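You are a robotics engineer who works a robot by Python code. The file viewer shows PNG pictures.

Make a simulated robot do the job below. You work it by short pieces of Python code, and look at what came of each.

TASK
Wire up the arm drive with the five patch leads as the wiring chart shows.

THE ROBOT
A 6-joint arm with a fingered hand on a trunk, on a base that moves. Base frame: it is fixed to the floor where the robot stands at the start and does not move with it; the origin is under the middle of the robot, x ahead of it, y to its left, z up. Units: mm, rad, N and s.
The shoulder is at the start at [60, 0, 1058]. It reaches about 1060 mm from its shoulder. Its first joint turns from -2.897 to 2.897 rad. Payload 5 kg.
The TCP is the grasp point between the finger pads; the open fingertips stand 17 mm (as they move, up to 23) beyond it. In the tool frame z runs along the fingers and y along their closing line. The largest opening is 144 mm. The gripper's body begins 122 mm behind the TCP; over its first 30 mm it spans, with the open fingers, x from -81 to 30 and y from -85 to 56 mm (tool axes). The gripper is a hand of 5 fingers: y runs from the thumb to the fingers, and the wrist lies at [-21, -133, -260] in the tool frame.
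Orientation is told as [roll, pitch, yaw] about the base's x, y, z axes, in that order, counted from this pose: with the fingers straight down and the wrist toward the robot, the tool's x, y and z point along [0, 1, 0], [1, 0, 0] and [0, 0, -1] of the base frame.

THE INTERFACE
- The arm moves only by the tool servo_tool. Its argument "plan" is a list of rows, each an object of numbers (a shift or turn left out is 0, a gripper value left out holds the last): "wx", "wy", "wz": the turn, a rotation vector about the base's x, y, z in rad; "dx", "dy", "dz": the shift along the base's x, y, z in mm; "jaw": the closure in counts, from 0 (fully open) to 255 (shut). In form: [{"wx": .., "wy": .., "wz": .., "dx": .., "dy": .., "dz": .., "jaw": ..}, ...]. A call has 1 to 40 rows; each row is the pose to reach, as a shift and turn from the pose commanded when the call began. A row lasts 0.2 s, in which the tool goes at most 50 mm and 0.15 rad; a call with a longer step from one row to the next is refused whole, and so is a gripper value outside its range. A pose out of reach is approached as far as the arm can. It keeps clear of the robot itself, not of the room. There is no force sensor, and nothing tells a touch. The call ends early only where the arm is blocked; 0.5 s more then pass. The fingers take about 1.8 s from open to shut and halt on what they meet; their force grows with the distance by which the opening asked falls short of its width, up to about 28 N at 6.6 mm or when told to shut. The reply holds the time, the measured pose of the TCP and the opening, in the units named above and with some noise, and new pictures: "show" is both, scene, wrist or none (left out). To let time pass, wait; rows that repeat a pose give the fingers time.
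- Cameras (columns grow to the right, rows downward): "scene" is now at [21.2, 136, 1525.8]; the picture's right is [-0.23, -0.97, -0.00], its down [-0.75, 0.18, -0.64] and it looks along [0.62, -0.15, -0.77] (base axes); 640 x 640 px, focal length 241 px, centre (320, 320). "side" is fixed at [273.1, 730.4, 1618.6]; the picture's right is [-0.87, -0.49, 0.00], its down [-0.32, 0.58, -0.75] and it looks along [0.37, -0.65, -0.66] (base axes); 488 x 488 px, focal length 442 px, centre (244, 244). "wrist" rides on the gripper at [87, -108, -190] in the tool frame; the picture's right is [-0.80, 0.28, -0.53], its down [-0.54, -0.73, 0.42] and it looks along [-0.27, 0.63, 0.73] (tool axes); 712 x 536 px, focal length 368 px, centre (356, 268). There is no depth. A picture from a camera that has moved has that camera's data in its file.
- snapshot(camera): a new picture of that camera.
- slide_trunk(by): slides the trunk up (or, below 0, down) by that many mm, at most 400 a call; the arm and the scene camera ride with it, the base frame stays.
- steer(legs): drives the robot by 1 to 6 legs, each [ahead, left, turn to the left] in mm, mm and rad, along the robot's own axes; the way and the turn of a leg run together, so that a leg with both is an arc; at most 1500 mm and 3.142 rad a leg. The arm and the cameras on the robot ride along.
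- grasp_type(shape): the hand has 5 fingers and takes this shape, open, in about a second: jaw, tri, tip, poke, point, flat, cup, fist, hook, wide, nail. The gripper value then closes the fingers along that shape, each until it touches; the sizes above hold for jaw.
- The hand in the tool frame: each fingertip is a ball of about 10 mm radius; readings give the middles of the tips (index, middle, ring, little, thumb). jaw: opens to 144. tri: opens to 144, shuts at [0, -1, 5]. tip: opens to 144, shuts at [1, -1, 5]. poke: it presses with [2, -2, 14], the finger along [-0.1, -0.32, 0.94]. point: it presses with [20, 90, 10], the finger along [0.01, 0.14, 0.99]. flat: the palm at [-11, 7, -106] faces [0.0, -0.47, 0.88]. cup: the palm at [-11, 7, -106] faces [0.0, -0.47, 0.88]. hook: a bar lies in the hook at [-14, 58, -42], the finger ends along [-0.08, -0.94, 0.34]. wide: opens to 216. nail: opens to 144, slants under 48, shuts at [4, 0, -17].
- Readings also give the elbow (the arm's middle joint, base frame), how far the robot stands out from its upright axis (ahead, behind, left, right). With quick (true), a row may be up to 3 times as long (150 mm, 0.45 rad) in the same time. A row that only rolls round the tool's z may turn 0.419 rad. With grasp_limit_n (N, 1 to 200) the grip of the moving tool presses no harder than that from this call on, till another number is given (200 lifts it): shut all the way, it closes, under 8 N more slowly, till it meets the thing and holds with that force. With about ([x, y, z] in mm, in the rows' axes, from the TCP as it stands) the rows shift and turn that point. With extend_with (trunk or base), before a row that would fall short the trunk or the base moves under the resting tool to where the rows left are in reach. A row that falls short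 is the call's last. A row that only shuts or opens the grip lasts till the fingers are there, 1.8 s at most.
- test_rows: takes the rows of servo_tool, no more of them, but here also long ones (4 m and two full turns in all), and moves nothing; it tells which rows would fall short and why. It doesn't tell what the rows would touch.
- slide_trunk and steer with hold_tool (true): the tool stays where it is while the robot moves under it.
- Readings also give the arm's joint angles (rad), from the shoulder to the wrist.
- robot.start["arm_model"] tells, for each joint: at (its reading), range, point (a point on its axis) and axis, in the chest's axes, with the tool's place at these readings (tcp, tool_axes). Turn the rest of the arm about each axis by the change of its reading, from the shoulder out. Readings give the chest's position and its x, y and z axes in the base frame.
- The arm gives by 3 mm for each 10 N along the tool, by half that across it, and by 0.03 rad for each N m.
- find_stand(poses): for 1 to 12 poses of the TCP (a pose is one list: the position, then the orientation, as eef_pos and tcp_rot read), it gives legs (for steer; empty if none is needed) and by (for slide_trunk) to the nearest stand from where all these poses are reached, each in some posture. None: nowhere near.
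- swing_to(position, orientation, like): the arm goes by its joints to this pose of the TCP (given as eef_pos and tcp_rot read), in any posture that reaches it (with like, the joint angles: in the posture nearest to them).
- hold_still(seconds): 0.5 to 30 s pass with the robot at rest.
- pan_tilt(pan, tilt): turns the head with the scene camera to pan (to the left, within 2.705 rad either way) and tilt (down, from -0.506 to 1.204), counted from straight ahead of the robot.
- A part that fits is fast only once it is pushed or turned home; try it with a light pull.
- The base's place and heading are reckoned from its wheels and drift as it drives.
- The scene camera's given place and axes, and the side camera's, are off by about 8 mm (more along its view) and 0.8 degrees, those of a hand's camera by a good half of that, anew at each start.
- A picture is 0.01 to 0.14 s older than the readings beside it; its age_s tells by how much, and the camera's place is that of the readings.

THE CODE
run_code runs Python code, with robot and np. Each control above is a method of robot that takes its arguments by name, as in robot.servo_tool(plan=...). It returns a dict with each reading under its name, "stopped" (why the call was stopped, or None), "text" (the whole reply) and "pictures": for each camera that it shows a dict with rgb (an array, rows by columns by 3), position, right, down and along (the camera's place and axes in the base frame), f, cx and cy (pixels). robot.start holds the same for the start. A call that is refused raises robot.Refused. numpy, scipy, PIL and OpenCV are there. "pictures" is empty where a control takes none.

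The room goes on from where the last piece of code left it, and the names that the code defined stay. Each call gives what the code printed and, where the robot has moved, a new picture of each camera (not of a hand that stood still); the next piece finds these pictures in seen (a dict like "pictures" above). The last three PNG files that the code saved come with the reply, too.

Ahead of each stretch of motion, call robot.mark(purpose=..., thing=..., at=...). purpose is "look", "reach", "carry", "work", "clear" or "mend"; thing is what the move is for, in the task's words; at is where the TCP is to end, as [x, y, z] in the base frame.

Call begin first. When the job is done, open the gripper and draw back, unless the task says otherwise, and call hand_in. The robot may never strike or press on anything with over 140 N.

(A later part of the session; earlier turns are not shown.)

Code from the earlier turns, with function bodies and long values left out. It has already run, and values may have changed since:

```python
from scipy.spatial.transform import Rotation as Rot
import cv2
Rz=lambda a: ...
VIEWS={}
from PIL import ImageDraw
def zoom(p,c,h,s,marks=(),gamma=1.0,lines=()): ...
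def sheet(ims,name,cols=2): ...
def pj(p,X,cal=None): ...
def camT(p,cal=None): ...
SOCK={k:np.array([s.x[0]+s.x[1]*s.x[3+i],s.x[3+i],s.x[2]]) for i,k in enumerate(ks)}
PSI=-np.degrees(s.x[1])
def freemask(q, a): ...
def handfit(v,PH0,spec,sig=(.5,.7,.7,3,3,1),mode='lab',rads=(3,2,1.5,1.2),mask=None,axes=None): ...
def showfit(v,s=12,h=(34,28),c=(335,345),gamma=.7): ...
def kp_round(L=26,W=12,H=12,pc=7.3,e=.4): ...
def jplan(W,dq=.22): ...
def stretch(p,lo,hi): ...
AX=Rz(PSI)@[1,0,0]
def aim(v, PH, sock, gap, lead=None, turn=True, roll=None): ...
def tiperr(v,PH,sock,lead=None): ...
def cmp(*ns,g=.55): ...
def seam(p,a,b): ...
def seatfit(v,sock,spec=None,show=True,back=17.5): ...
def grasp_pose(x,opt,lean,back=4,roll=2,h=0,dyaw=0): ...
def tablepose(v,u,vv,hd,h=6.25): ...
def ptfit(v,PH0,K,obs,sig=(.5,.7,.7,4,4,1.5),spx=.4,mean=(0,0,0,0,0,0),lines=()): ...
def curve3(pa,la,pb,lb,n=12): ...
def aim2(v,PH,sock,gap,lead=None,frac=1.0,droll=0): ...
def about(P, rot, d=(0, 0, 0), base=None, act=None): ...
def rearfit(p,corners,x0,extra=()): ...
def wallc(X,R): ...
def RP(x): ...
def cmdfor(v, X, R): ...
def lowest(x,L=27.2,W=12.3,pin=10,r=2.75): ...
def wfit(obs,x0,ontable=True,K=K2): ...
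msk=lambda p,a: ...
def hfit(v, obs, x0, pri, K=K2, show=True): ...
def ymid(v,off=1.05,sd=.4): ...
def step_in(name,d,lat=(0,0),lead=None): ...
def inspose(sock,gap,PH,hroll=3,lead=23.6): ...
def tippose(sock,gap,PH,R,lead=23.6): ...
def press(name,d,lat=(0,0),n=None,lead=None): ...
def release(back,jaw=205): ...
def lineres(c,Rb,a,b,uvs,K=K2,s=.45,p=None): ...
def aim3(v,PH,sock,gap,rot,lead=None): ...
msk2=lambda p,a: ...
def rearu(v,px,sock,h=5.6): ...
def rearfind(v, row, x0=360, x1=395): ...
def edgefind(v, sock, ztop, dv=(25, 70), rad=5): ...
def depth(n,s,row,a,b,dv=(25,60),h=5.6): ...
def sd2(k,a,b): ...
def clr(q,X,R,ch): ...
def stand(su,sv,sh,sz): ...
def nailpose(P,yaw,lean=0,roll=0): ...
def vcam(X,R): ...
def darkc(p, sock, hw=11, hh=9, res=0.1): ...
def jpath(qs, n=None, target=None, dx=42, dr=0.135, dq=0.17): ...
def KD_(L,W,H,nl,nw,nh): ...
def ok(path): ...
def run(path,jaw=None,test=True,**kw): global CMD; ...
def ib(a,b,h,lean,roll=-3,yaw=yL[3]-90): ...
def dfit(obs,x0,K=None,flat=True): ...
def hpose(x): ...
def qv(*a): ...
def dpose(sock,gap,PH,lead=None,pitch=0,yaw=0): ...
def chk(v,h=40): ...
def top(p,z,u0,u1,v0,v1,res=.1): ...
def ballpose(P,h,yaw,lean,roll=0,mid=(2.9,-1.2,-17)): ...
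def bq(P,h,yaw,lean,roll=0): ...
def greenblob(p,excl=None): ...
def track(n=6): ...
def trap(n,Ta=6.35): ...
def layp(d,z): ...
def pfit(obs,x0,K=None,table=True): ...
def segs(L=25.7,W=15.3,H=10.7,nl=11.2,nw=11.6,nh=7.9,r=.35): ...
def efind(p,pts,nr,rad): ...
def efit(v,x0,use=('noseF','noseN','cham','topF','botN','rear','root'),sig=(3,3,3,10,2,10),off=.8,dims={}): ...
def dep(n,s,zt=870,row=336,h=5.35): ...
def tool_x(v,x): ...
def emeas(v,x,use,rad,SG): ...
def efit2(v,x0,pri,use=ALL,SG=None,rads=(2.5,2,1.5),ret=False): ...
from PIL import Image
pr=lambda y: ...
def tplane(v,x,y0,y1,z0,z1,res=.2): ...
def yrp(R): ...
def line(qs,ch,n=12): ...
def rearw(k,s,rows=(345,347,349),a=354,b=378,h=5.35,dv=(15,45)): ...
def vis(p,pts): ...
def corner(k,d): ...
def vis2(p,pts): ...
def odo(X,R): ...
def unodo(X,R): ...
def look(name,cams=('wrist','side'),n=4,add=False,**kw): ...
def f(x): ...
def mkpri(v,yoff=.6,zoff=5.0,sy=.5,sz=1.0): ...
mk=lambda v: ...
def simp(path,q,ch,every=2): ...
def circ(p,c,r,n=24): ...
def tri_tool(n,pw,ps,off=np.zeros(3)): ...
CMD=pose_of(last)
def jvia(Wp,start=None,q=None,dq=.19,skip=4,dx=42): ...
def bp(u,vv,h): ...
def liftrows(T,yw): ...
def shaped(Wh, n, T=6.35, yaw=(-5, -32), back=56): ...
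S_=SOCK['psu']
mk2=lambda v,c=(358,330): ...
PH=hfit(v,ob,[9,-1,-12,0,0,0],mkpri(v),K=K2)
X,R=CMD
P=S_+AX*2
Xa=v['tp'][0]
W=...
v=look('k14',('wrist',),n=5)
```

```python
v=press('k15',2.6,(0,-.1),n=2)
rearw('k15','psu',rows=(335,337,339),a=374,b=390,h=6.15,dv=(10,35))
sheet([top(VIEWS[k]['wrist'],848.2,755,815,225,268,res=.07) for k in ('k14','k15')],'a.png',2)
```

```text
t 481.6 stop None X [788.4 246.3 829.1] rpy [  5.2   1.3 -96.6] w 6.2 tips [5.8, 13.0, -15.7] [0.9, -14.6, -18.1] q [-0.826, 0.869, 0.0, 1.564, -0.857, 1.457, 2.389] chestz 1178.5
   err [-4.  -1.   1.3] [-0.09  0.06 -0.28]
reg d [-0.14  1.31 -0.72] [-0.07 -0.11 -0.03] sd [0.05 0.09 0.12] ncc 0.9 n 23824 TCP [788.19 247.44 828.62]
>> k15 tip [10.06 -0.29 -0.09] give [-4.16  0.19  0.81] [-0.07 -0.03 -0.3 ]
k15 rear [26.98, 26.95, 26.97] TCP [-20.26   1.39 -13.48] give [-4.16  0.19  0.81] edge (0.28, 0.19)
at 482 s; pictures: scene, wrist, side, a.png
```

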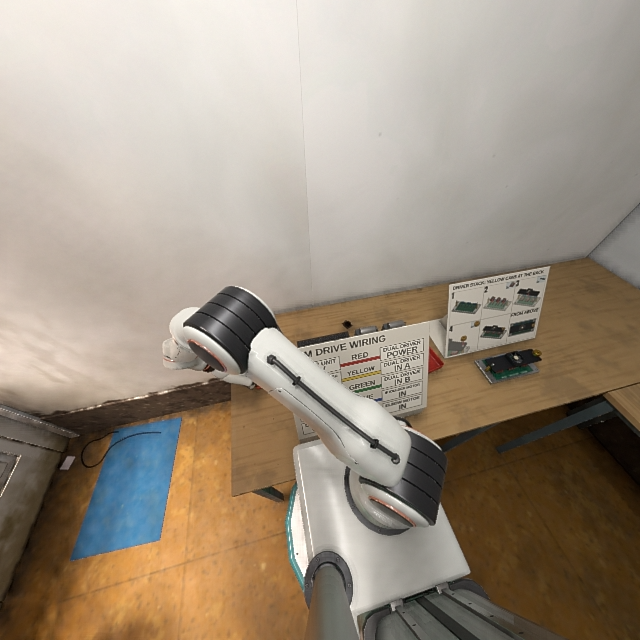

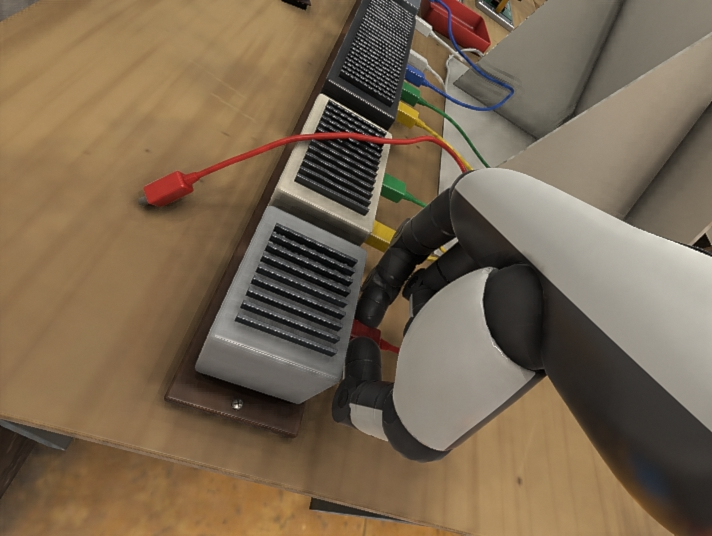

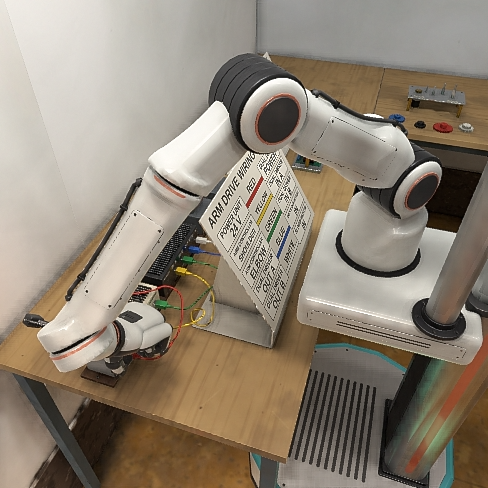

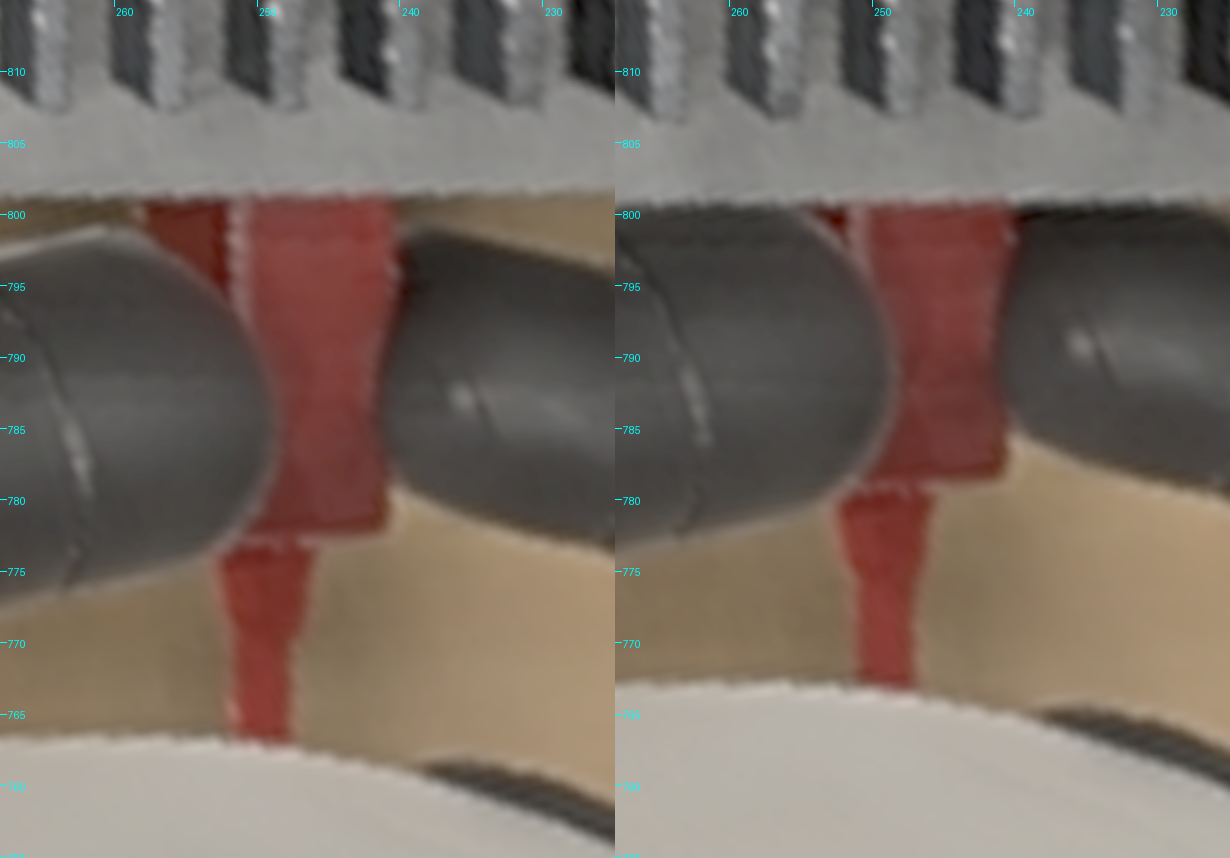

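```python
v=press('k16',2.6,(0,0),n=2)
rearw('k16','psu',rows=(335,337,339),a=374,b=390,h=6.15,dv=(10,35))
sheet([top(VIEWS[k]['wrist'],848.2,755,815,225,268,res=.07) for k in ('k15','k16')],'a.png',2)
print(list(VIEWS))
```

```text
t 482.3 stop None X [788.7 246.3 828.9] rpy [  5.2   1.3 -96.6] w 6.3 tips [5.8, 13.0, -15.7] [2.3, -14.2, -18.4] q [-0.826, 0.873, 0.0, 1.56, -0.859, 1.457, 2.389] chestz 1176.4
   err [-6.3 -0.9  1.1] [-0.09  0.06 -0.28]
reg d [0.16 0.93 0.16] [-0.07 -0.08 -0.1 ] sd [0.05 0.09 0.12] ncc 0.9 n 23896 TCP [788.89 247.33 828.39]
>> k16 tip [10.76 -0.42 -0.32] give [-6.06  0.05  0.58] [-0.09 -0.04 -0.35]
k16 rear [26.38, 26.43, 26.58] TCP [-19.56   1.28 -13.71] give [-6.06  0.05  0.58] edge (0.37, 0.13)
['P0', 'P1', 'P2', 'P3', 'b1', 'b1t', 'b2', 'b3', 'b4', 'b5', 'b6', 'b7', 'b8', 'b9', 'L1', 'L2', 'D1', 'w1', 'w2', 'w3', 'w4', 'w5', 'w6', 'w7', 'w8', 'w9', 'w10', 'w11', 'w12', 'w13', 'w14', 'w15', 'w16', 'w17', 'w18', 'x1', 'x2', 'x3', 'x4', 'x5', 'y1', 'z0', 'z1', 'z2', 'z3', 'z4', 'z5', 'z5b', 'z6', 'z7', 'z8', 'z9', 'z10', 'z11', 'a1', 'a2', 'a3', 'a4', 'a5', 'a6', 'a7', 'a8', 'a9', 'a10', 'a11', 'a12', 'a13', 'a14', 'a15', 'a16', 'c1', 'c2', 'c3', 'c4', 'c5', 'c6', 'c7', 'c8', 'c9', 'c10', 'c11', 'c12', 'c13', 'c14', 'd1', 'd2', 'd3', 'd4', 'd5', 'd6', 'd7', 'd8', 'd9', 'd10', 'd11', 'd12', 'd13', 'd14', 'd15', 'd16', 'd17', 'e0', 'f1', 'f2', 'f3', 'f4', 'f5', 'f6', 'f7', 'f8', 'f9', 'f10', 'f11', 'f12', 'f13', 'f14', 'f15', 'f16', 'f17', 'f18', 'f19', 'f20', 'f21', 'f22', 'g1', 'g2', 'g3', 'g4', 'g5', 'g6', 'g7', 'g8', 'g9', 'g10', 'g11', 'g12', 'g13', 'g14', 'g15', 'g16', 'g17', 'g18', 'g19', 'g20', 'h1', 'h2', 'h3', 'h4', 'h5', 'h6', 'h7', 'h8', 'h9', 'h10', 'h11', 'h12', 'h13', 'h14', 'i1', 'i2', 'i3', 'i4', 'i5', 'i6', 'j0', 'j1', 'j2',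 'j3', 'j4', 'j5', 'j6', 'j7', 'j8', 'j9', 'j10', 'j11', 'j12', 'j13', 'j14', 'j15', 'j16', 'j17', 'k0', 'k1', 'k2', 'k3', 'k4', 'k5', 'k6', 'k7', 'k8', 'k9', 'k10', 'k11', 'k12', 'k13', 'k14', 'k15', 'k16']
at 482 s; pictures: scene, wrist, side, a.png
```

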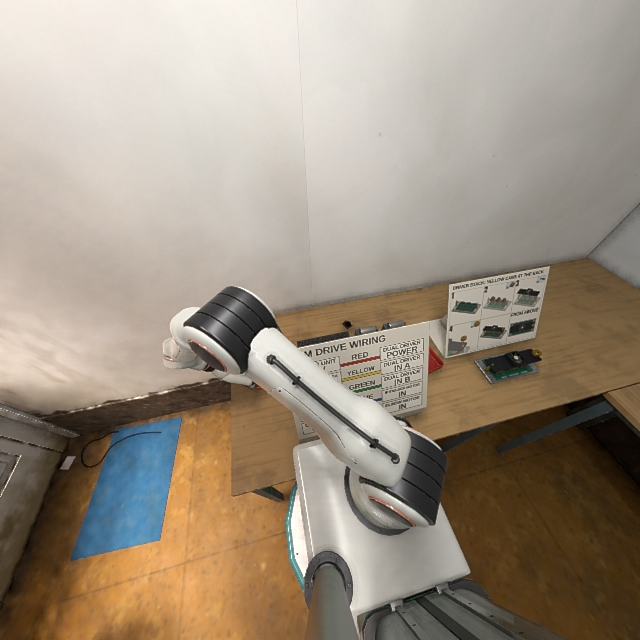

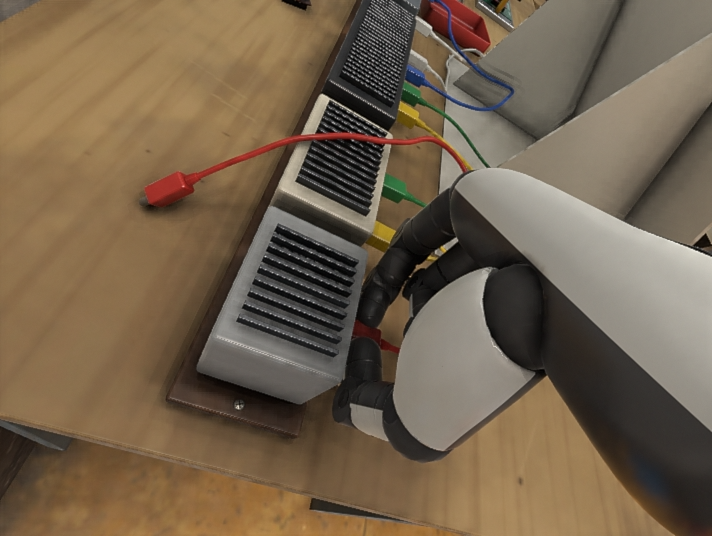

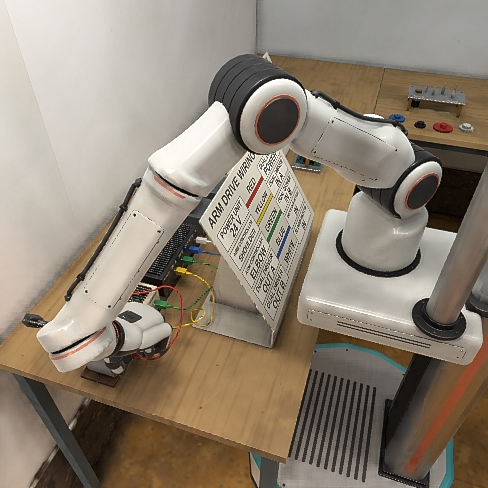

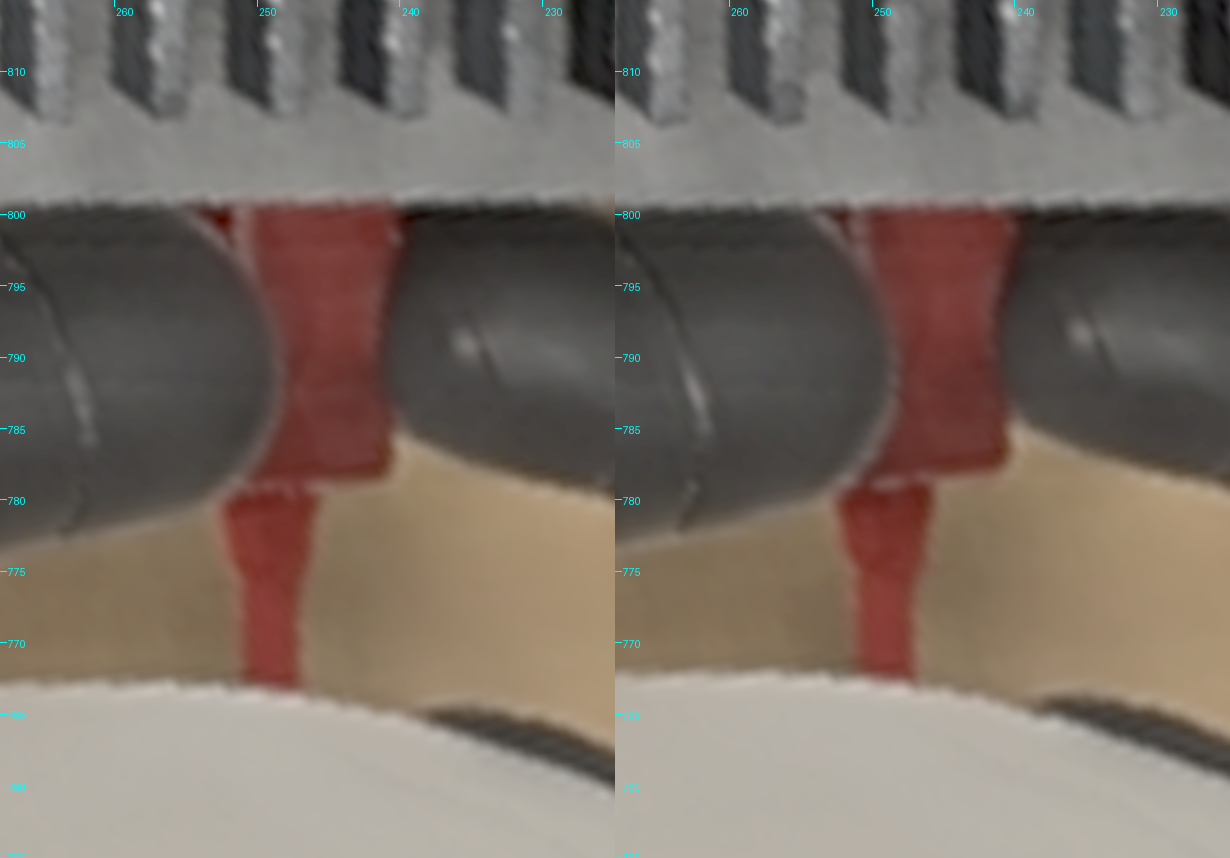

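```python
for k,w in VIEWS.items():
    if 'tp' not in w or 'wrist' not in w: continue
    X,R=w['tp']
    s=min(SOCK,key=lambda s:np.linalg.norm(X-SOCK[s]))
    d=X-SOCK[s]
    if abs(d[1])<8 and d[0]>-42 and abs(d[2])<22:
        g=(X-w['cmd'][0]).round(1) if 'cmd' in w else None
        ft=w['r']['fingertips'] if 'r' in w else None
        print(k,s,'TCP',d.round(1),'give',g,yrp(R),ft[0] if ft else '',ft[4] if ft else '', w['r']['time_s'] if 'r' in w else '')
```

```text
m1 TCP [-28.6   2.8   5.5] give [-0.2  1.7  0.5] [ -4.   3. -92.] [0.8, 15.2, 6.0] [1.5, -14.0, 3.6] 156.7
a11 m1 TCP [-27.    1.5   5. ] give [-0.9  0.3  0. ] [ -4.   3. -92.] [0.5, 14.2, 6.4] [0.0, -13.7, 5.2] 157.5
a12 m1 TCP [-26.1   1.8   5.1] give [-2.   0.6  0.1] [ -4.   3. -92.] [0.5, 14.2, 6.4] [-0.5, -13.2, 4.1] 158.0
a13 m1 TCP [-24.7   1.6   5.2] give [-2.6  0.4  0.2] [ -4.   3. -92.] [0.5, 14.2, 6.4] [-1.5, -12.9, 3.6] 158.6
a14 m1 TCP [-23.6   1.4   5. ] give [-3.4  0.2  0. ] [ -4.   3. -92.] [0.5, 14.2, 6.4] [-1.5, -12.9, 3.6] 159.3
a15 m1 TCP [-23.1   1.2   5. ] give [-5.  -0.1  0.1] [ -4.   3. -92.] [0.5, 14.2, 6.4] [-1.5, -12.9, 3.6] 159.8
a16 m1 TCP [-24.4   2.3   5.8] give [2.3 1.2 0.8] [ -4.   3. -92.] [1.8, 13.9, 6.4] [1.2, -14.4, 4.2] 160.8
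c1 m2 TCP [151.9  -3.  -16.1] give [1.  2.1 0.9] [ -2.  -0. -96.] [2.9, 25.9, -16.2] [1.8, -29.7, -16.7] 167.4
c6 m2 TCP [153.1  -1.1 -15.2] give [1.2 2.1 0.6] [ -2.  -0. -96.] [5.0, 12.0, -16.3] [1.6, -15.5, -18.6] 172.5
c10 m2 TCP [-37.3   3.3 -11.9] give [ 0.8  1.8 -0.6] [ -3.   8. -90.] [5.0, 12.0, -16.3] [4.2, -15.7, -18.9] 198.5
c11 m2 TCP [-26.2   2.6 -11.5] give [ 0.2  1.7 -0.3] [ -2.   8. -88.] [9.1, 12.7, -14.6] [4.9, -14.9, -18.0] 199.8
c12 m2 TCP [-23.8   2.3 -11.6] give [-2.   1.3 -0.4] [ -2.   8. -88.] [5.5, 12.2, -16.8] [4.4, -15.7, -18.0] 201.0
c13 m2 TCP [-21.    1.8 -11.9] give [-4.4  0.7 -0.6] [ -2.   8. -88.] [5.5, 12.2, -16.8] [3.4, -14.3, -18.0] 202.1
c14 m2 TCP [-22.   2. -12.] give [ 2.4  1.  -0.8] [ -2.   8. -88.] [5.5, 12.2, -16.8] [3.4, -14.5, -17.7] 203.0
d5 outA TCP [-35.4   0.6   7. ] give [ 2.3  2.  -0.1] [ -7.   2. -88.] [0.7, 12.7, 6.2] [2.5, -15.5, 3.5] 217.9
d6 outA TCP [-27.1   1.1   5.5] give [ 2.   1.7 -1.1] [ -8.   2. -83.] [1.4, 12.4, 6.1] [2.5, -15.5, 3.5] 219.0
d7 outA TCP [-22.9   0.8   6.8] give [ 0.4  1.4 -0.7] [ -8.   2. -83.] [1.4, 12.4, 6.1] [2.5, -15.5, 3.5] 219.9
d8 outA TCP [-20.8   0.6   6.5] give [-0.6  0.8 -1. ] [ -8.   2. -83.] [0.8, 13.1, 5.5] [2.1, -15.2, 2.8] 220.8
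d9 outA TCP [-19.4   1.    6.4] give [-3.4  0.2 -1.4] [ -9.   2. -85.] [2.4, 13.0, 6.0] [0.9, -13.7, 3.1] 221.9
d10 outA TCP [-18.8   0.9   6.4] give [-6.1  1.2 -1.3] [ -9.   2. -85.] [2.4, 13.0, 6.0] [0.5, -14.3, 2.0] 222.6
d11 outA TCP [-19.3   0.6   6.8] give [ 0.3  1.  -0.9] [ -8.   2. -85.] [2.4, 13.0, 6.0] [1.0, -13.9, 3.4] 223.3
d12 outA TCP [-24.7  -0.6   5.9] give [1.4 2.1 0.7] [ -5.   1. -89.] [-0.8, 22.0, 6.3] [-0.2, -24.1, 4.6] 226.0
d13 outA TCP [-23.9  -1.4   3.8] give [ 2.2  0.8 -0.3] [ -5.   1. -89.] [2.6, 12.2, 5.4] [-0.9, -14.7, 3.3] 228.3
d14 outA TCP [-21.9  -1.7   3.6] give [-3.3  0.8 -0.5] [ -5.   1. -89.] [1.7, 12.9, 5.5] [-1.7, -13.9, 3.2] 229.5
d15 outA TCP [-20.7  -1.6   3. ] give [-4.3  0.9 -1.2] [ -6.   1. -89.] [1.7, 12.9, 5.5] [-1.7, -13.9, 3.2] 230.3
d16 outA TCP [-20.4  -2.    3.5] give [-5.6  0.5 -1.5] [ -6.   1. -89.] [1.0, 12.8, 6.2] [-1.8, -14.6, 2.9] 230.9
d17 outA TCP [-22.1  -1.6   3.8] give [ 1.5  1.  -0.9] [ -5.   1. -89.] [1.0, 12.8, 6.2] [0.0, -14.4, 2.5] 231.6
e0 outA TCP [-21.4  -0.8   4.7] give [1.4 1.7 0.1] [ -5.   1. -89.] [0.7, 19.9, 6.1] [0.0, -23.3, 4.1] 233.4
f15 inA TCP [-41.   -1.6 -13.5] give [-1.2  1.3 -0.7] [ -6.   0. -85.] [5.1, 14.3, -16.5] [4.7, -16.5, -18.8] 274.2
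f16 inA TCP [-34.9  -1.7 -13.3] give [-0.6  1.1 -0.7] [ -5.  -0. -85.] [4.3, 14.1, -16.9] [3.9, -16.9, -19.2] 275.6
f17 inA TCP [-32.3  -2.2 -13.2] give [-2.   0.5 -0.6] [ -5.  -0. -85.] [4.3, 14.1, -16.9] [3.2, -16.8, -18.8] 276.7
f18 inA TCP [-29.7  -1.9 -13. ] give [-2.4  0.5 -0.4] [ -5.  -0. -85.] [4.3, 14.1, -16.9] [3.2, -16.8, -18.8] 277.5
f19 inA TCP [-28.6  -2.2 -13. ] give [-4.3  0.  -0.4] [ -5.  -0. -85.] [3.8, 15.5, -17.5] [3.2, -16.8, -18.8] 278.1
f20 inA TCP [-28.1  -2.2 -13. ] give [-5.8 -0.2 -0.4] [ -5.  -0. -85.] [3.8, 15.5, -17.5] [2.3, -16.0, -19.3] 278.8
f21 inA TCP [-29.   -1.7 -13.4] give [ 0.9  0.9 -0.8] [ -5.  -0. -85.] [4.8, 13.4, -16.7] [3.5, -16.4, -19.1] 279.6
f22 inA TCP [-29.   -0.8 -13.7] give [-0.4  1.8 -1.2] [ -5.  -0. -85.] [2.8, 23.7, -16.2] [2.9, -26.2, -17.8] 281.7
g15 elbow TCP [-38.9  -3.  -13.4] give [ 0.7  1.3 -0.9] [ -5.  -5. -94.] [4.3, 14.0, -16.0] [4.3, -16.9, -17.6] 352.1
g16 elbow TCP [-32.7  -2.  -13.1] give [ 0.2  0.9 -0.8] [ -5.  -5. -94.] [4.3, 14.0, -16.0] [4.3, -16.9, -17.6] 353.8
g17 elbow TCP [-27.1  -1.4 -13.3] give [-2.2  0.7 -1. ] [ -5.  -5. -94.] [3.4, 13.9, -16.2] [2.9, -16.5, -19.3] 355.3
g18 elbow TCP [-26.2  -2.  -13.4] give [-4.3 -0.2 -1.1] [ -5.  -5. -94.] [3.4, 13.9, -16.2] [2.9, -16.7, -19.0] 356.0
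g19 elbow TCP [-26.6  -1.4 -12.6] give [ 1.6  1.5 -0.3] [ -5.  -5. -94.] [5.5, 14.0, -17.3] [2.5, -16.6, -18.8] 357.3
g20 elbow TCP [-27.5  -1.1 -12.5] give [-0.1  1.8 -0.2] [ -5.  -5. -94.] [3.9, 24.0, -16.2] [3.4, -25.0, -18.8] 359.4
h5 inB TCP [-35.7   0.2   4.7] give [ 0.   1.1 -0.3] [ -7.  -6. -86.] [2.0, 14.6, 5.7] [1.7, -16.0, 3.4] 380.3
h6 inB TCP [-28.    1.1   3.6] give [-0.4  1.4 -0.6] [ -7.  -6. -86.] [2.0, 14.6, 5.7] [0.1, -15.4, 4.9] 381.9
h7 inB TCP [-22.5  -0.3   2.8] give [-1.9  0.1 -1.6] [ -7.  -6. -86.] [1.1, 15.1, 6.1] [-0.6, -15.2, 4.3] 383.3
h8 inB TCP [-20.3   0.5   3.7] give [-3.9  0.3 -1.4] [ -7.  -6. -86.] [1.1, 15.1, 6.1] [-0.6, -15.5, 2.1] 384.4
h9 inB TCP [-19.1  -0.1   3.7] give [-4.3 -0.4 -1.8] [ -7.  -6. -86.] [1.1, 15.1, 6.1] [-0.6, -15.5, 2.1] 385.0
h10 inB TCP [-19.    0.1   3.9] give [-5.4 -0.3 -1.8] [ -7.  -6. -86.] [1.1, 15.1, 6.1] [-0.6, -15.5, 2.1] 385.6
h11 inB TCP [-20.5   1.3   4. ] give [ 0.4  1.  -1.1] [ -7.  -6. -86.] [1.1, 15.1, 6.1] [1.1, -14.9, 4.3] 386.7
h12 inB TCP [-21.    1.7   4.1] give [ 1.   1.4 -1. ] [ -7.  -6. -86.] [1.7, 15.6, 6.5] [1.9, -15.0, 3.8] 387.1
h13 inB TCP [-20.6   1.4   4.3] give [ 0.4  0.4 -0.4] [ -7.  -6. -86.] [0.8, 21.0, 5.7] [0.3, -18.4, 3.1] 388.7
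i1 inA TCP [-20.2   5.1  11.3] give [ 0.6  1.8 -1. ] [ -4.  -4. -89.] [0.8, 21.0, 5.7] [0.1, -22.4, 4.2] 392.0
i2 inA TCP [-22.5  -0.1   7.7] give [-0.7  1.4 -0.9] [ -4.  -4. -89.] [3.8, 14.6, 4.0] [-0.7, -13.9, 3.1] 393.9
i3 inA TCP [-21.5  -0.    7. ] give [-4.3  0.2 -1.6] [ -4.  -4. -89.] [3.3, 16.0, 3.9] [-1.2, -14.6, 2.8] 394.7
i4 inA TCP [-20.3   1.1   7.4] give [-4.1  0.3 -1.5] [ -4.  -4. -94.] [3.3, 16.0, 3.9] [-0.6, -13.9, 3.0] 395.6
i5 inA TCP [-22.1   2.    7.2] give [-0.2  1.3 -1.3] [ -4.  -4. -94.] [4.0, 14.7, 3.8] [2.3, -15.7, 2.7] 396.7
j8 shoulder TCP [-37.7   1.6 -11.6] give [-1.9  1.5  0.4] [ -4.  -4. -96.] [7.2, 14.7, -15.7] [6.1, -16.2, -17.7] 421.7
j9 shoulder TCP [-37.8   1.2 -11.8] give [-2.   1.2  0.2] [ -4.  -5. -96.] [7.2, 14.7, -15.7] [6.1, -16.2, -17.7] 421.7
j12 shoulder TCP [-35.4  -1.8 -11.8] give [-2.1  0.7 -0.2] [ -3.  -2. -84.] [5.0, 14.6, -16.5] [3.2, -15.9, -18.3] 426.5
j13 shoulder TCP [-32.6  -0.6 -13.4] give [-2.1  0.7 -0.9] [ -3.  -2. -90.] [5.0, 14.6, -16.5] [3.3, -17.1, -17.8] 427.5
j14 shoulder TCP [-28.1  -0.7 -12.8] give [-5.1  0.6 -0.3] [ -3.  -2. -90.] [5.0, 14.5, -16.2] [3.4, -16.1, -17.4] 428.8
j15 shoulder TCP [-27.1  -0.5 -13.2] give [-6.1  0.3 -0.5] [ -3.  -2. -90.] [5.0, 14.5, -16.2] [3.4, -16.1, -17.4] 429.6
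j16 shoulder TCP [-27.2  -0.5 -12.7] give [0.4 0.4 0.1] [ -3.  -2. -90.] [5.0, 14.5, -16.2] [4.3, -15.8, -17.8] 431.0
k10 psu TCP [-41.   -1.1 -13. ] give [-1.3  1.3  1.3] [  5.   1. -93.] [5.1, 12.8, -16.4] [2.8, -16.4, -18.2] 476.8
k11 psu TCP [-32.7   0.2 -14.4] give [-1.6  1.9  0.2] [  5.   1. -93.] [5.1, 12.8, -16.4] [2.8, -16.4, -18.2] 477.9
k12 psu TCP [-28.   -0.7 -13.2] give [-1.7  1.2  0.6] [  5.   1. -93.] [5.1, 12.8, -16.4] [2.8, -16.4, -18.2] 479.0
k13 psu TCP [-26.   -0.6 -12.8] give [-3.1  0.1  1. ] [  5.   1. -93.] [5.8, 13.0, -15.7] [0.9, -14.6, -18.1] 479.8
k14 psu TCP [-24.    1.7 -13.4] give [-5.3  0.5  0.8] [  5.   1. -97.] [5.8, 13.0, -15.7] [0.9, -14.6, -18.1] 480.9
k15 psu TCP [-20.3   1.4 -13.5] give [-4.2  0.2  0.8] [  5.   1. -97.] [5.8, 13.0, -15.7] [0.9, -14.6, -18.1] 481.6
k16 psu TCP [-19.6   1.3 -13.7] give [-6.1  0.   0.6] [  5.   1. -97.] [5.8, 13.0, -15.7] [2.3, -14.2, -18.4] 482.3
at 482 s; pictures: none, as the robot has not moved
```

```python
for k,w in VIEWS.items():
    if 'tp' not in w or 'wrist' not in w or k[0] not in 'wxyza': continue
    X,R=w['tp']
    s=min(SOCK,key=lambda s:np.linalg.norm(X-SOCK[s]))
    d=X-SOCK[s]
    if abs(d[1])<8 and 0>d[0]>-42 and abs(d[2])<22:
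        g=(X-w['cmd'][0]).round(1) if 'cmd' in w else None
        ft=w['r']['fingertips'] if 'r' in w else None
        print(k,s,d.round(1),'give',g,yrp(R),w['r']['time_s'])
for k,w in VIEWS.items():
    if 'wrist' in w and k[0] in 'hijk':
        C,M=camT(w['wrist']);print(k,C.round(),end='; ')
```

```text
w6 outB [-35.2  -0.4  13.8] give None [ -7.  -2. -95.] 54.2
w8 outB [-30.6  -0.6  12.5] give None [ -9.  -2. -91.] 56.5
w9 outB [-25.1  -0.8  12.8] give None [ -9.  -2. -91.] 57.4
w10 outB [-20.9  -1.7  13.7] give None [-10.  -2. -91.] 58.4
w11 outB [-21.9  -1.2  12.9] give None [ -9.  -2. -91.] 59.1
w12 outB [-22.1  -1.   12.9] give None [ -9.  -2. -91.] 59.7
w13 outB [-22.7  -0.9  13.1] give None [ -9.  -2. -91.] 60.2
w14 outB [-23.2  -0.7  12.6] give None [ -9.  -2. -91.] 60.7
w16 outB [-22.8  -0.6   4.7] give None [ -5.  -2. -89.] 67.1
w17 outB [-21.3  -1.7   4.4] give None [ -5.  -2. -89.] 68.0
x3 m1 [-38.5   3.5  11.5] give None [ -3.   2. -97.] 81.5
x4 m1 [-29.7  -0.6  12.3] give None [ -4.   2. -86.] 82.6
x5 m1 [-23.8  -0.2  13.5] give None [ -4.   2. -86.] 84.2
y1 outB [-21.1  -1.9   4.7] give None [ -5.  -1. -87.] 86.5
z0 outB [-21.2  -1.4   4.7] give None [ -5.  -1. -87.] 88.0
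z1 outB [-21.5  -1.3   4.8] give None [ -4.  -1. -87.] 88.7
z2 outB [-25.8  -1.5   4.8] give None [ -5.  -1. -87.] 89.3
z5 outB [-41.3  -1.8   4.7] give None [ -5.  -1. -87.] 130.3
z6 outB [-31.6  -2.6   4.8] give None [ -3.   4. -81.] 131.5
z7 outB [-24.8  -3.2   4.3] give None [ -3.   4. -81.] 132.7
z8 outB [-22.7  -1.1   5. ] give None [ -4.   4. -86.] 134.0
z9 outB [-20.9  -2.2   4.5] give None [ -4.   4. -86.] 134.8
z10 outB [-21.1  -3.    4.6] give None [ -4.   4. -86.] 135.5
z11 outB [-22.1  -1.4   4.9] give None [ -4.   4. -85.] 136.4
a8 m1 [-34.7   1.7   5.4] give None [ -3.   3. -94.] 155.4
a9 m1 [-30.1   2.4   5.1] give None [ -4.   3. -92.] 156.3
a10 m1 [-28.6   2.8   5.5] give [-0.2  1.7  0.5] [ -4.   3. -92.] 156.7
a11 m1 [-27.    1.5   5. ] give [-0.9  0.3  0. ] [ -4.   3. -92.] 157.5
a12 m1 [-26.1   1.8   5.1] give [-2.   0.6  0.1] [ -4.   3. -92.] 158.0
a13 m1 [-24.7   1.6   5.2] give [-2.6  0.4  0.2] [ -4.   3. -92.] 158.6
a14 m1 [-23.6   1.4   5. ] give [-3.4  0.2  0. ] [ -4.   3. -92.] 159.3
a15 m1 [-23.1   1.2   5. ] give [-5.  -0.1  0.1] [ -4.   3. -92.] 159.8
a16 m1 [-24.4   2.3   5.8] give [2.3 1.2 0.8] [ -4.   3. -92.] 160.8
h1 [1025.  287.  995.]; h2 [985. 233. 918.]; h3 [986. 235. 915.]; h4 [ 889.   61. 1071.]; h5 [ 879.   94. 1021.]; h6 [ 887.   95. 1020.]; h7 [ 892.   94. 1019.]; h8 [ 896.   94. 1019.]; h9 [ 897.   94. 1019.]; h10 [ 897.   94. 1019.]; h11 [ 894.   95. 1020.]; h12 [ 893.   95. 1020.]; h13 [ 894.   95. 1021.]; h14 [ 875.  103. 1078.]; i1 [ 892.  129. 1036.]; i2 [ 891.  123. 1032.]; i3 [ 892.  124. 1031.]; i4 [ 904.  116. 1032.]; i5 [ 902.  116. 1032.]; i6 [ 883.  139. 1081.]; j0 [ 629.  352. 1124.]; j1 [ 497.  350. 1123.]; j2 [ 375.  121. 1015.]; j3 [376. 112. 982.]; j4 [377. 112. 982.]; j5 [ 378.  113. 1012.]; j6 [ 843.  294.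 1051.]; j7 [ 885.  279. 1011.]; j8 [ 891.  279. 1011.]; j9 [ 891.  278. 1011.]; j10 [ 885.  277. 1011.]; j11 [ 847.  297. 1016.]; j12 [ 862.  290. 1019.]; j13 [ 877.  281. 1018.]; j14 [ 882.  280. 1019.]; j15 [ 883.  281. 1018.]; j16 [ 883.  281. 1019.]; j17 [ 863.  296. 1083.]; k0 [ 780.  331. 1419.]; k1 [ 704.  -83. 1405.]; k2 [ 404. -314. 1045.]; k3 [ 385. -311.  999.]; k4 [ 386. -313.  997.]; k5 [ 465. -247. 1404.]; k6 [ 920.  371. 1449.]; k7 [ 853.  256. 1317.]; k8 [ 853.  255. 1317.]; k9 [ 844.  304. 1169.]; k10 [ 845.  349. 1037.]; k11 [ 854.  351. 1035.]; k12 [ 858.  350. 1037.]; k13 [ 861.  350. 1037.]; k14 [ 869.  347. 1037.]; k15 [ 872.  347. 1037.]; k16 [ 873.  347. 1037.];
at 482 s; pictures: none, as the robot has not moved
```

```python
rows=[]
for s in ('psu','power','outA','outB','m1','m2','inA','inB','elbow','shoulder'):
    c=[]
    for k,w in VIEWS.items():
        if 'wrist' not in w: continue
        try: C,M=camT(w['wrist'])
        except Exception: continue
        d=SOCK[s]-C;px=pj(w['wrist'],SOCK[s])
        if (d@M)[2]>0 and 10<px[0]<700 and 10<px[1]<526 and d[0]>5: c.append((round(float(d[0]/np.linalg.norm(d)**2*1000),2),k,int(np.linalg.norm(d)),int(d[0])))
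    print(s,sorted(c,reverse=True)[:12])
```

```text
psu [(2.24, 'f5', 409, 376), (2.09, 'f9', 451, 425), (2.09, 'f8', 451, 425), (2.07, 'f4', 453, 424), (2.04, 'f7', 455, 423), (2.0, 'f12', 458, 420), (2.0, 'f11', 458, 420), (2.0, 'f10', 458, 420), (1.96, 'f6', 470, 432), (1.94, 'f3', 471, 431), (1.93, 'j4', 472, 431), (1.92, 'j3', 474, 432)]
power [(1.92, 'j2', 475, 434), (1.14, 'j1', 524, 312), (1.08, 'L1', 289, 90), (0.85, 'j0', 460, 180), (0.72, 'P1', 932, 624), (0.67, 'k5', 717, 344), (0.62, 'f1', 375, 86), (0.45, 'L2', 560, 141), (0.45, 'D1', 560, 141), (0.07, 'k0', 648, 29)]
outA [(1.66, 'L1', 234, 91), (0.93, 'P0', 819, 624), (0.86, 'j1', 604, 313), (0.78, 'P1', 894, 625), (0.75, 'k5', 680, 346), (0.67, 'L2', 459, 142), (0.67, 'D1', 459, 142), (0.6, 'j0', 549, 181), (0.4, 'f1', 467, 87), (0.33, 'k1', 573, 107), (0.08, 'b1t', 487, 17), (0.08, 'b1', 487, 17)]
outB [(1.77, 'L1', 227, 91), (0.95, 'P0', 809, 624), (0.8, 'P1', 885, 625), (0.78, 'j1', 633, 313), (0.78, 'L2', 428, 142), (0.78, 'D1', 428, 142), (0.77, 'k5', 671, 346), (0.54, 'j0', 581, 182), (0.51, 'P3', 726, 271), (0.51, 'P2', 719, 266), (0.35, 'f1', 501, 88), (0.33, 'k1', 574, 107)]
m1 [(1.89, 'k2', 464, 407), (1.12, 'L2', 357, 143), (1.12, 'D1', 358, 143), (1.0, 'P0', 792, 625), (0.83, 'P1', 869, 626), (0.79, 'k5', 661, 347), (0.62, 'j1', 712, 314), (0.57, 'P3', 692, 272), (0.57, 'P2', 684, 267), (0.41, 'j0', 666, 183), (0.31, 'k1', 590, 108), (0.26, 'f1', 588, 89)]
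m2 [(2.06, 'k4', 455, 427), (2.05, 'k3', 457, 428), (1.96, 'k2', 457, 408), (1.65, 'L2', 296, 145), (1.65, 'D1', 296, 145), (1.01, 'P0', 788, 626), (0.84, 'P1', 865, 627), (0.78, 'k5', 668, 348), (0.62, 'P2', 659, 268), (0.61, 'P3', 669, 273), (0.48, 'j1', 812, 315), (0.31, 'j0', 772, 184)]
inA [(1.28, 'L1', 266, 90), (1.04, 'j1', 549, 312), (0.76, 'j0', 488, 181), (0.74, 'P1', 918, 624), (0.7, 'k5', 703, 345), (0.53, 'f1', 404, 87), (0.51, 'L2', 525, 141), (0.51, 'D1', 525, 141), (0.07, 'k0', 668, 29), (0.07, 'b1t', 489, 17), (0.07, 'b1', 489, 17)]
inB [(1.48, 'L1', 247, 90), (0.94, 'j1', 576, 313), (0.9, 'P0', 831, 624), (0.76, 'P1', 905, 624), (0.73, 'k5', 690, 345), (0.67, 'j0', 518, 181), (0.59, 'L2', 492, 142), (0.59, 'D1', 492, 142), (0.46, 'f1', 435, 87), (0.32, 'k1', 574, 106), (0.07, 'b1t', 486, 17), (0.07, 'b1', 486, 17)]
elbow [(2.09, 'j4', 454, 432), (2.09, 'j3', 456, 433), (2.01, 'j5', 463, 431), (1.98, 'j2', 468, 434), (1.33, 'j1', 484, 312), (1.05, 'j0', 414, 180), (0.8, 'f1', 328, 86), (0.78, 'L1', 339, 90), (0.61, 'k5', 749, 344), (0.36, 'L2', 624, 141), (0.36, 'D1', 624, 141), (0.08, 'k0', 619, 29)]
shoulder [(2.07, 'j4', 456, 431), (2.06, 'j3', 458, 433), (1.99, 'j5', 465, 430), (1.97, 'j2', 469, 434), (1.71, 'f2', 460, 362), (1.47, 'j1', 460, 311), (1.22, 'j0', 384, 180), (0.96, 'f1', 299, 86), (0.62, 'L1', 381, 89), (0.31, 'L2', 672, 141), (0.31, 'D1', 673, 141), (0.08, 'k0', 602, 28)]
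at 482 s; pictures: none, as the robot has not moved
```

```python
def zs(k,s,h=16,sc=12,cam='wrist',g=.6):
    w=VIEWS[k][cam];im=zoom(w,pj(w,SOCK[s]),h,sc,gamma=g);ImageDraw.Draw(im).text((30,20),k+' '+s,fill=(255,255,0));return im
sheet([zs('f5','psu'),zs('j3','psu'),zs('j3','shoulder'),zs('j3','elbow'),zs('L1','power'),zs('L1','inA'),zs('L1','inB'),zs('L1','outA'),zs('L1','outB'),zs('L2','m1'),zs('L2','m2'),zs('k3','m2')],'a.png',4)
sheet([zs(k,s,h=30,sc=8) for k,s in [('k9','shoulder'),('k9','elbow'),('k9','inA'),('k9','inB'),('k9','outA'),('k9','outB'),('k9','m1'),('k9','m2'),('j1','inA'),('j0','inA'),('j0','outA'),('j3','elbow')]],'b.png',4)
```

```text
at 482 s; pictures: a.png, b.png
```

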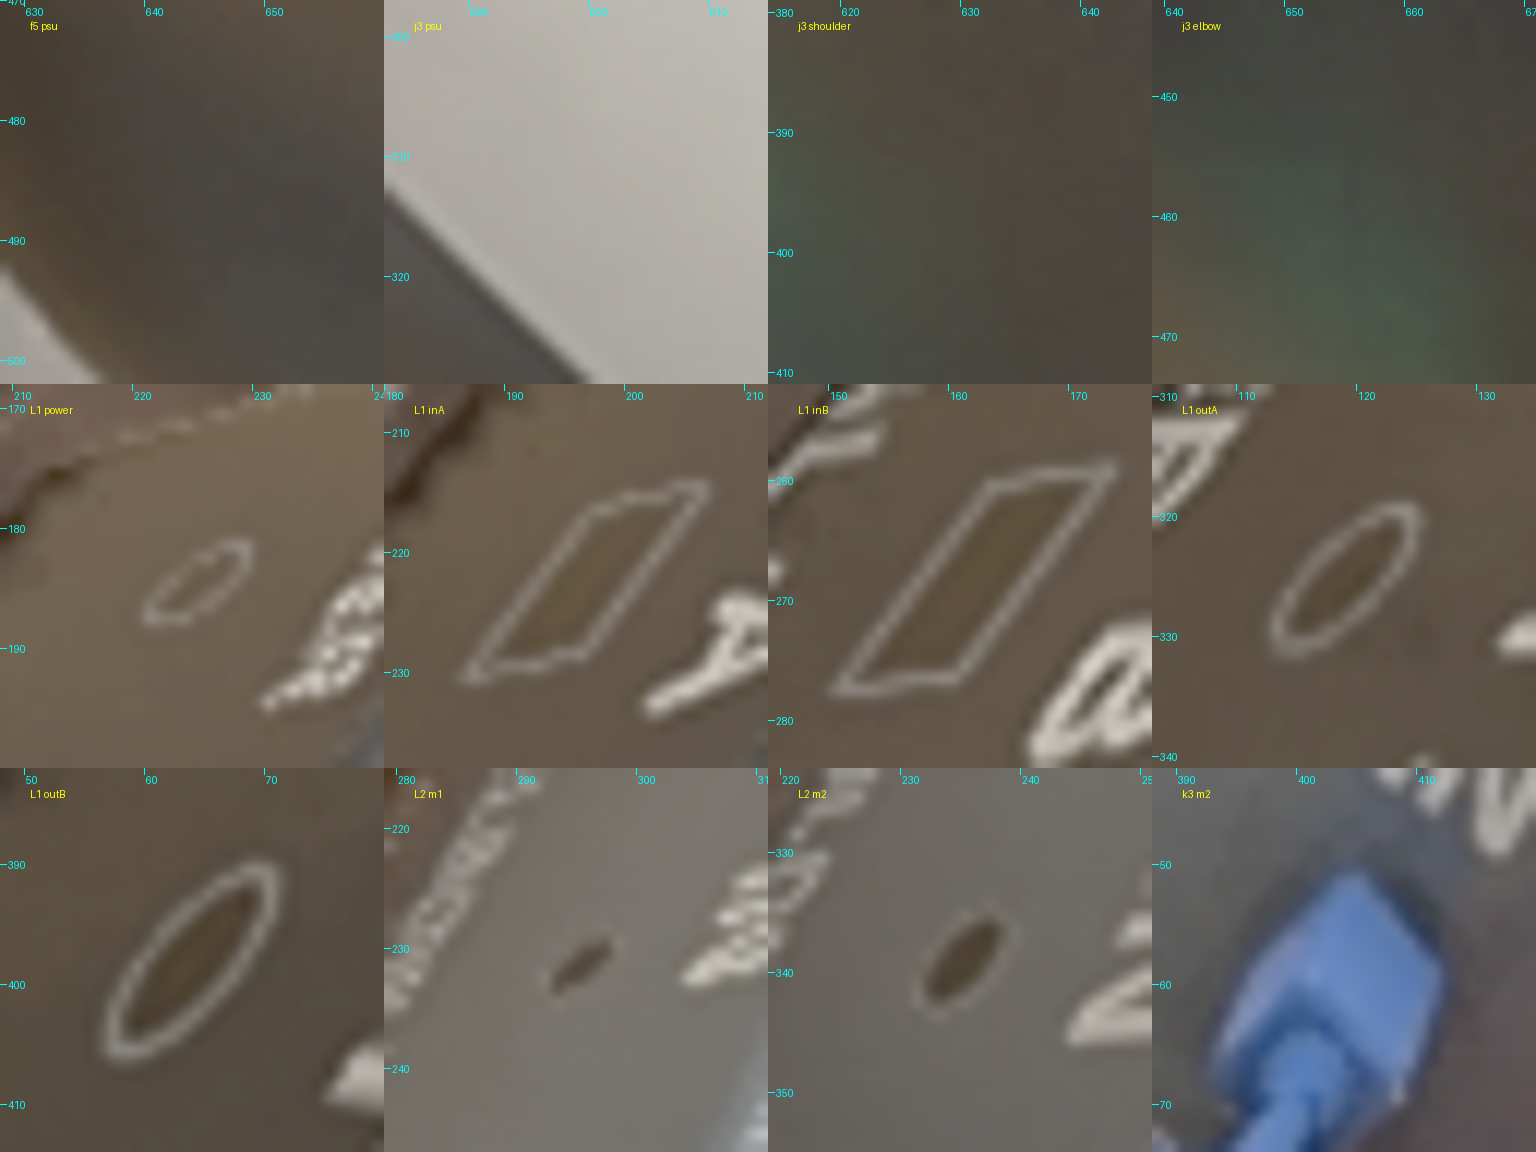

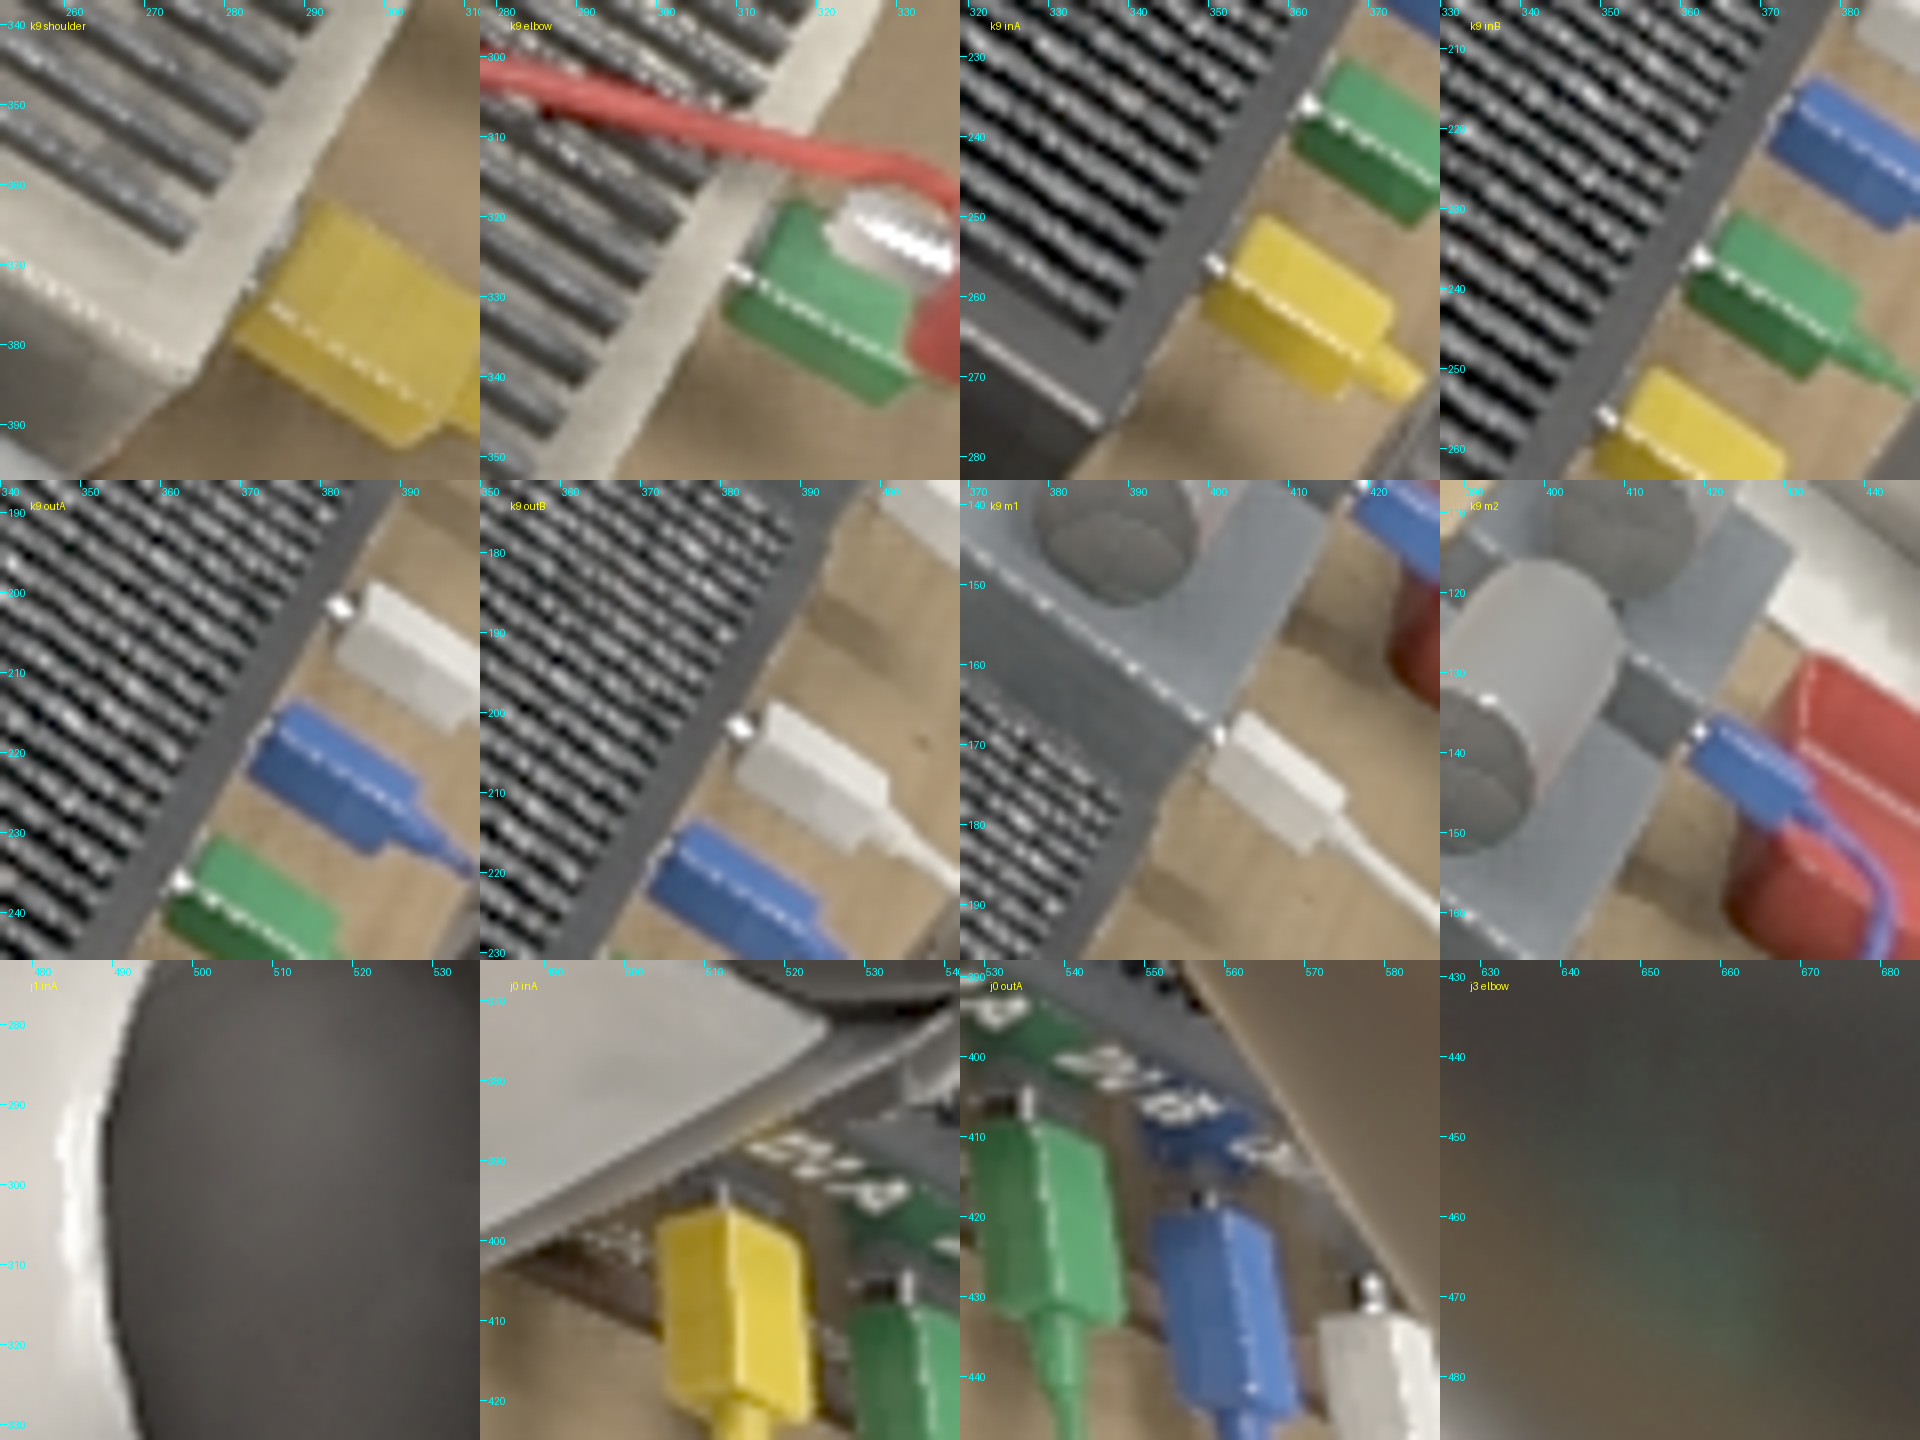

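```python
def face(k,s,hw=14,hh=10,res=.07,cam='wrist',du=0,g=.6):
    p=VIEWS[k][cam];LV=Rz(PSI)[:,1]
    Z,V=np.meshgrid(np.arange(hh,-hh,-res),np.arange(hw,-hw,-res),indexing='ij')
    q=pj(p,SOCK[s]+AX*du+V[...,None]*LV+Z[...,None]*np.array([0,0,1.])).astype(np.float32)-.5
    a=cv2.remap(p['rgb'],q[...,0],q[...,1],cv2.INTER_CUBIC);im=Image.fromarray((255*(a/255.)**g).astype(np.uint8));d=ImageDraw.Draw(im)
    for t in range(-10,11,5): d.line([((hw-t)/res,0),((hw-t)/res,8)],fill=(0,255,255));d.line([(0,(hh-t)/res),(8,(hh-t)/res)],fill=(0,255,255))
    d.text((20,20),k+' '+s,fill=(255,255,0));return im
sheet([face('L1',s) for s in ('power','inA','inB','outA','outB')]+[face('L2','m1'),face('L2','m2'),face('j0','psu'),face('j1','psu'),face('f1','psu'),face('j0','shoulder'),face('j0','power')],'a.png',4)
def zh(k,c=(352,328),h=(45,32),s=7):
    im=zoom(VIEWS[k]['wrist'],c,h,s,gamma=.65);ImageDraw.Draw(im).text((30,20),k,fill=(255,255,0));return im
sheet([zh('k8'),zh('c9'),zh('c10'),zh('d4',(338,338)),zh('d5',(338,338)),zh('a7',(338,338)),zh('a8',(338,338)),zh('z4',(338,338)),zh('g15')],'b.png',3)
```

```text
at 482 s; pictures: a.png, b.png
```

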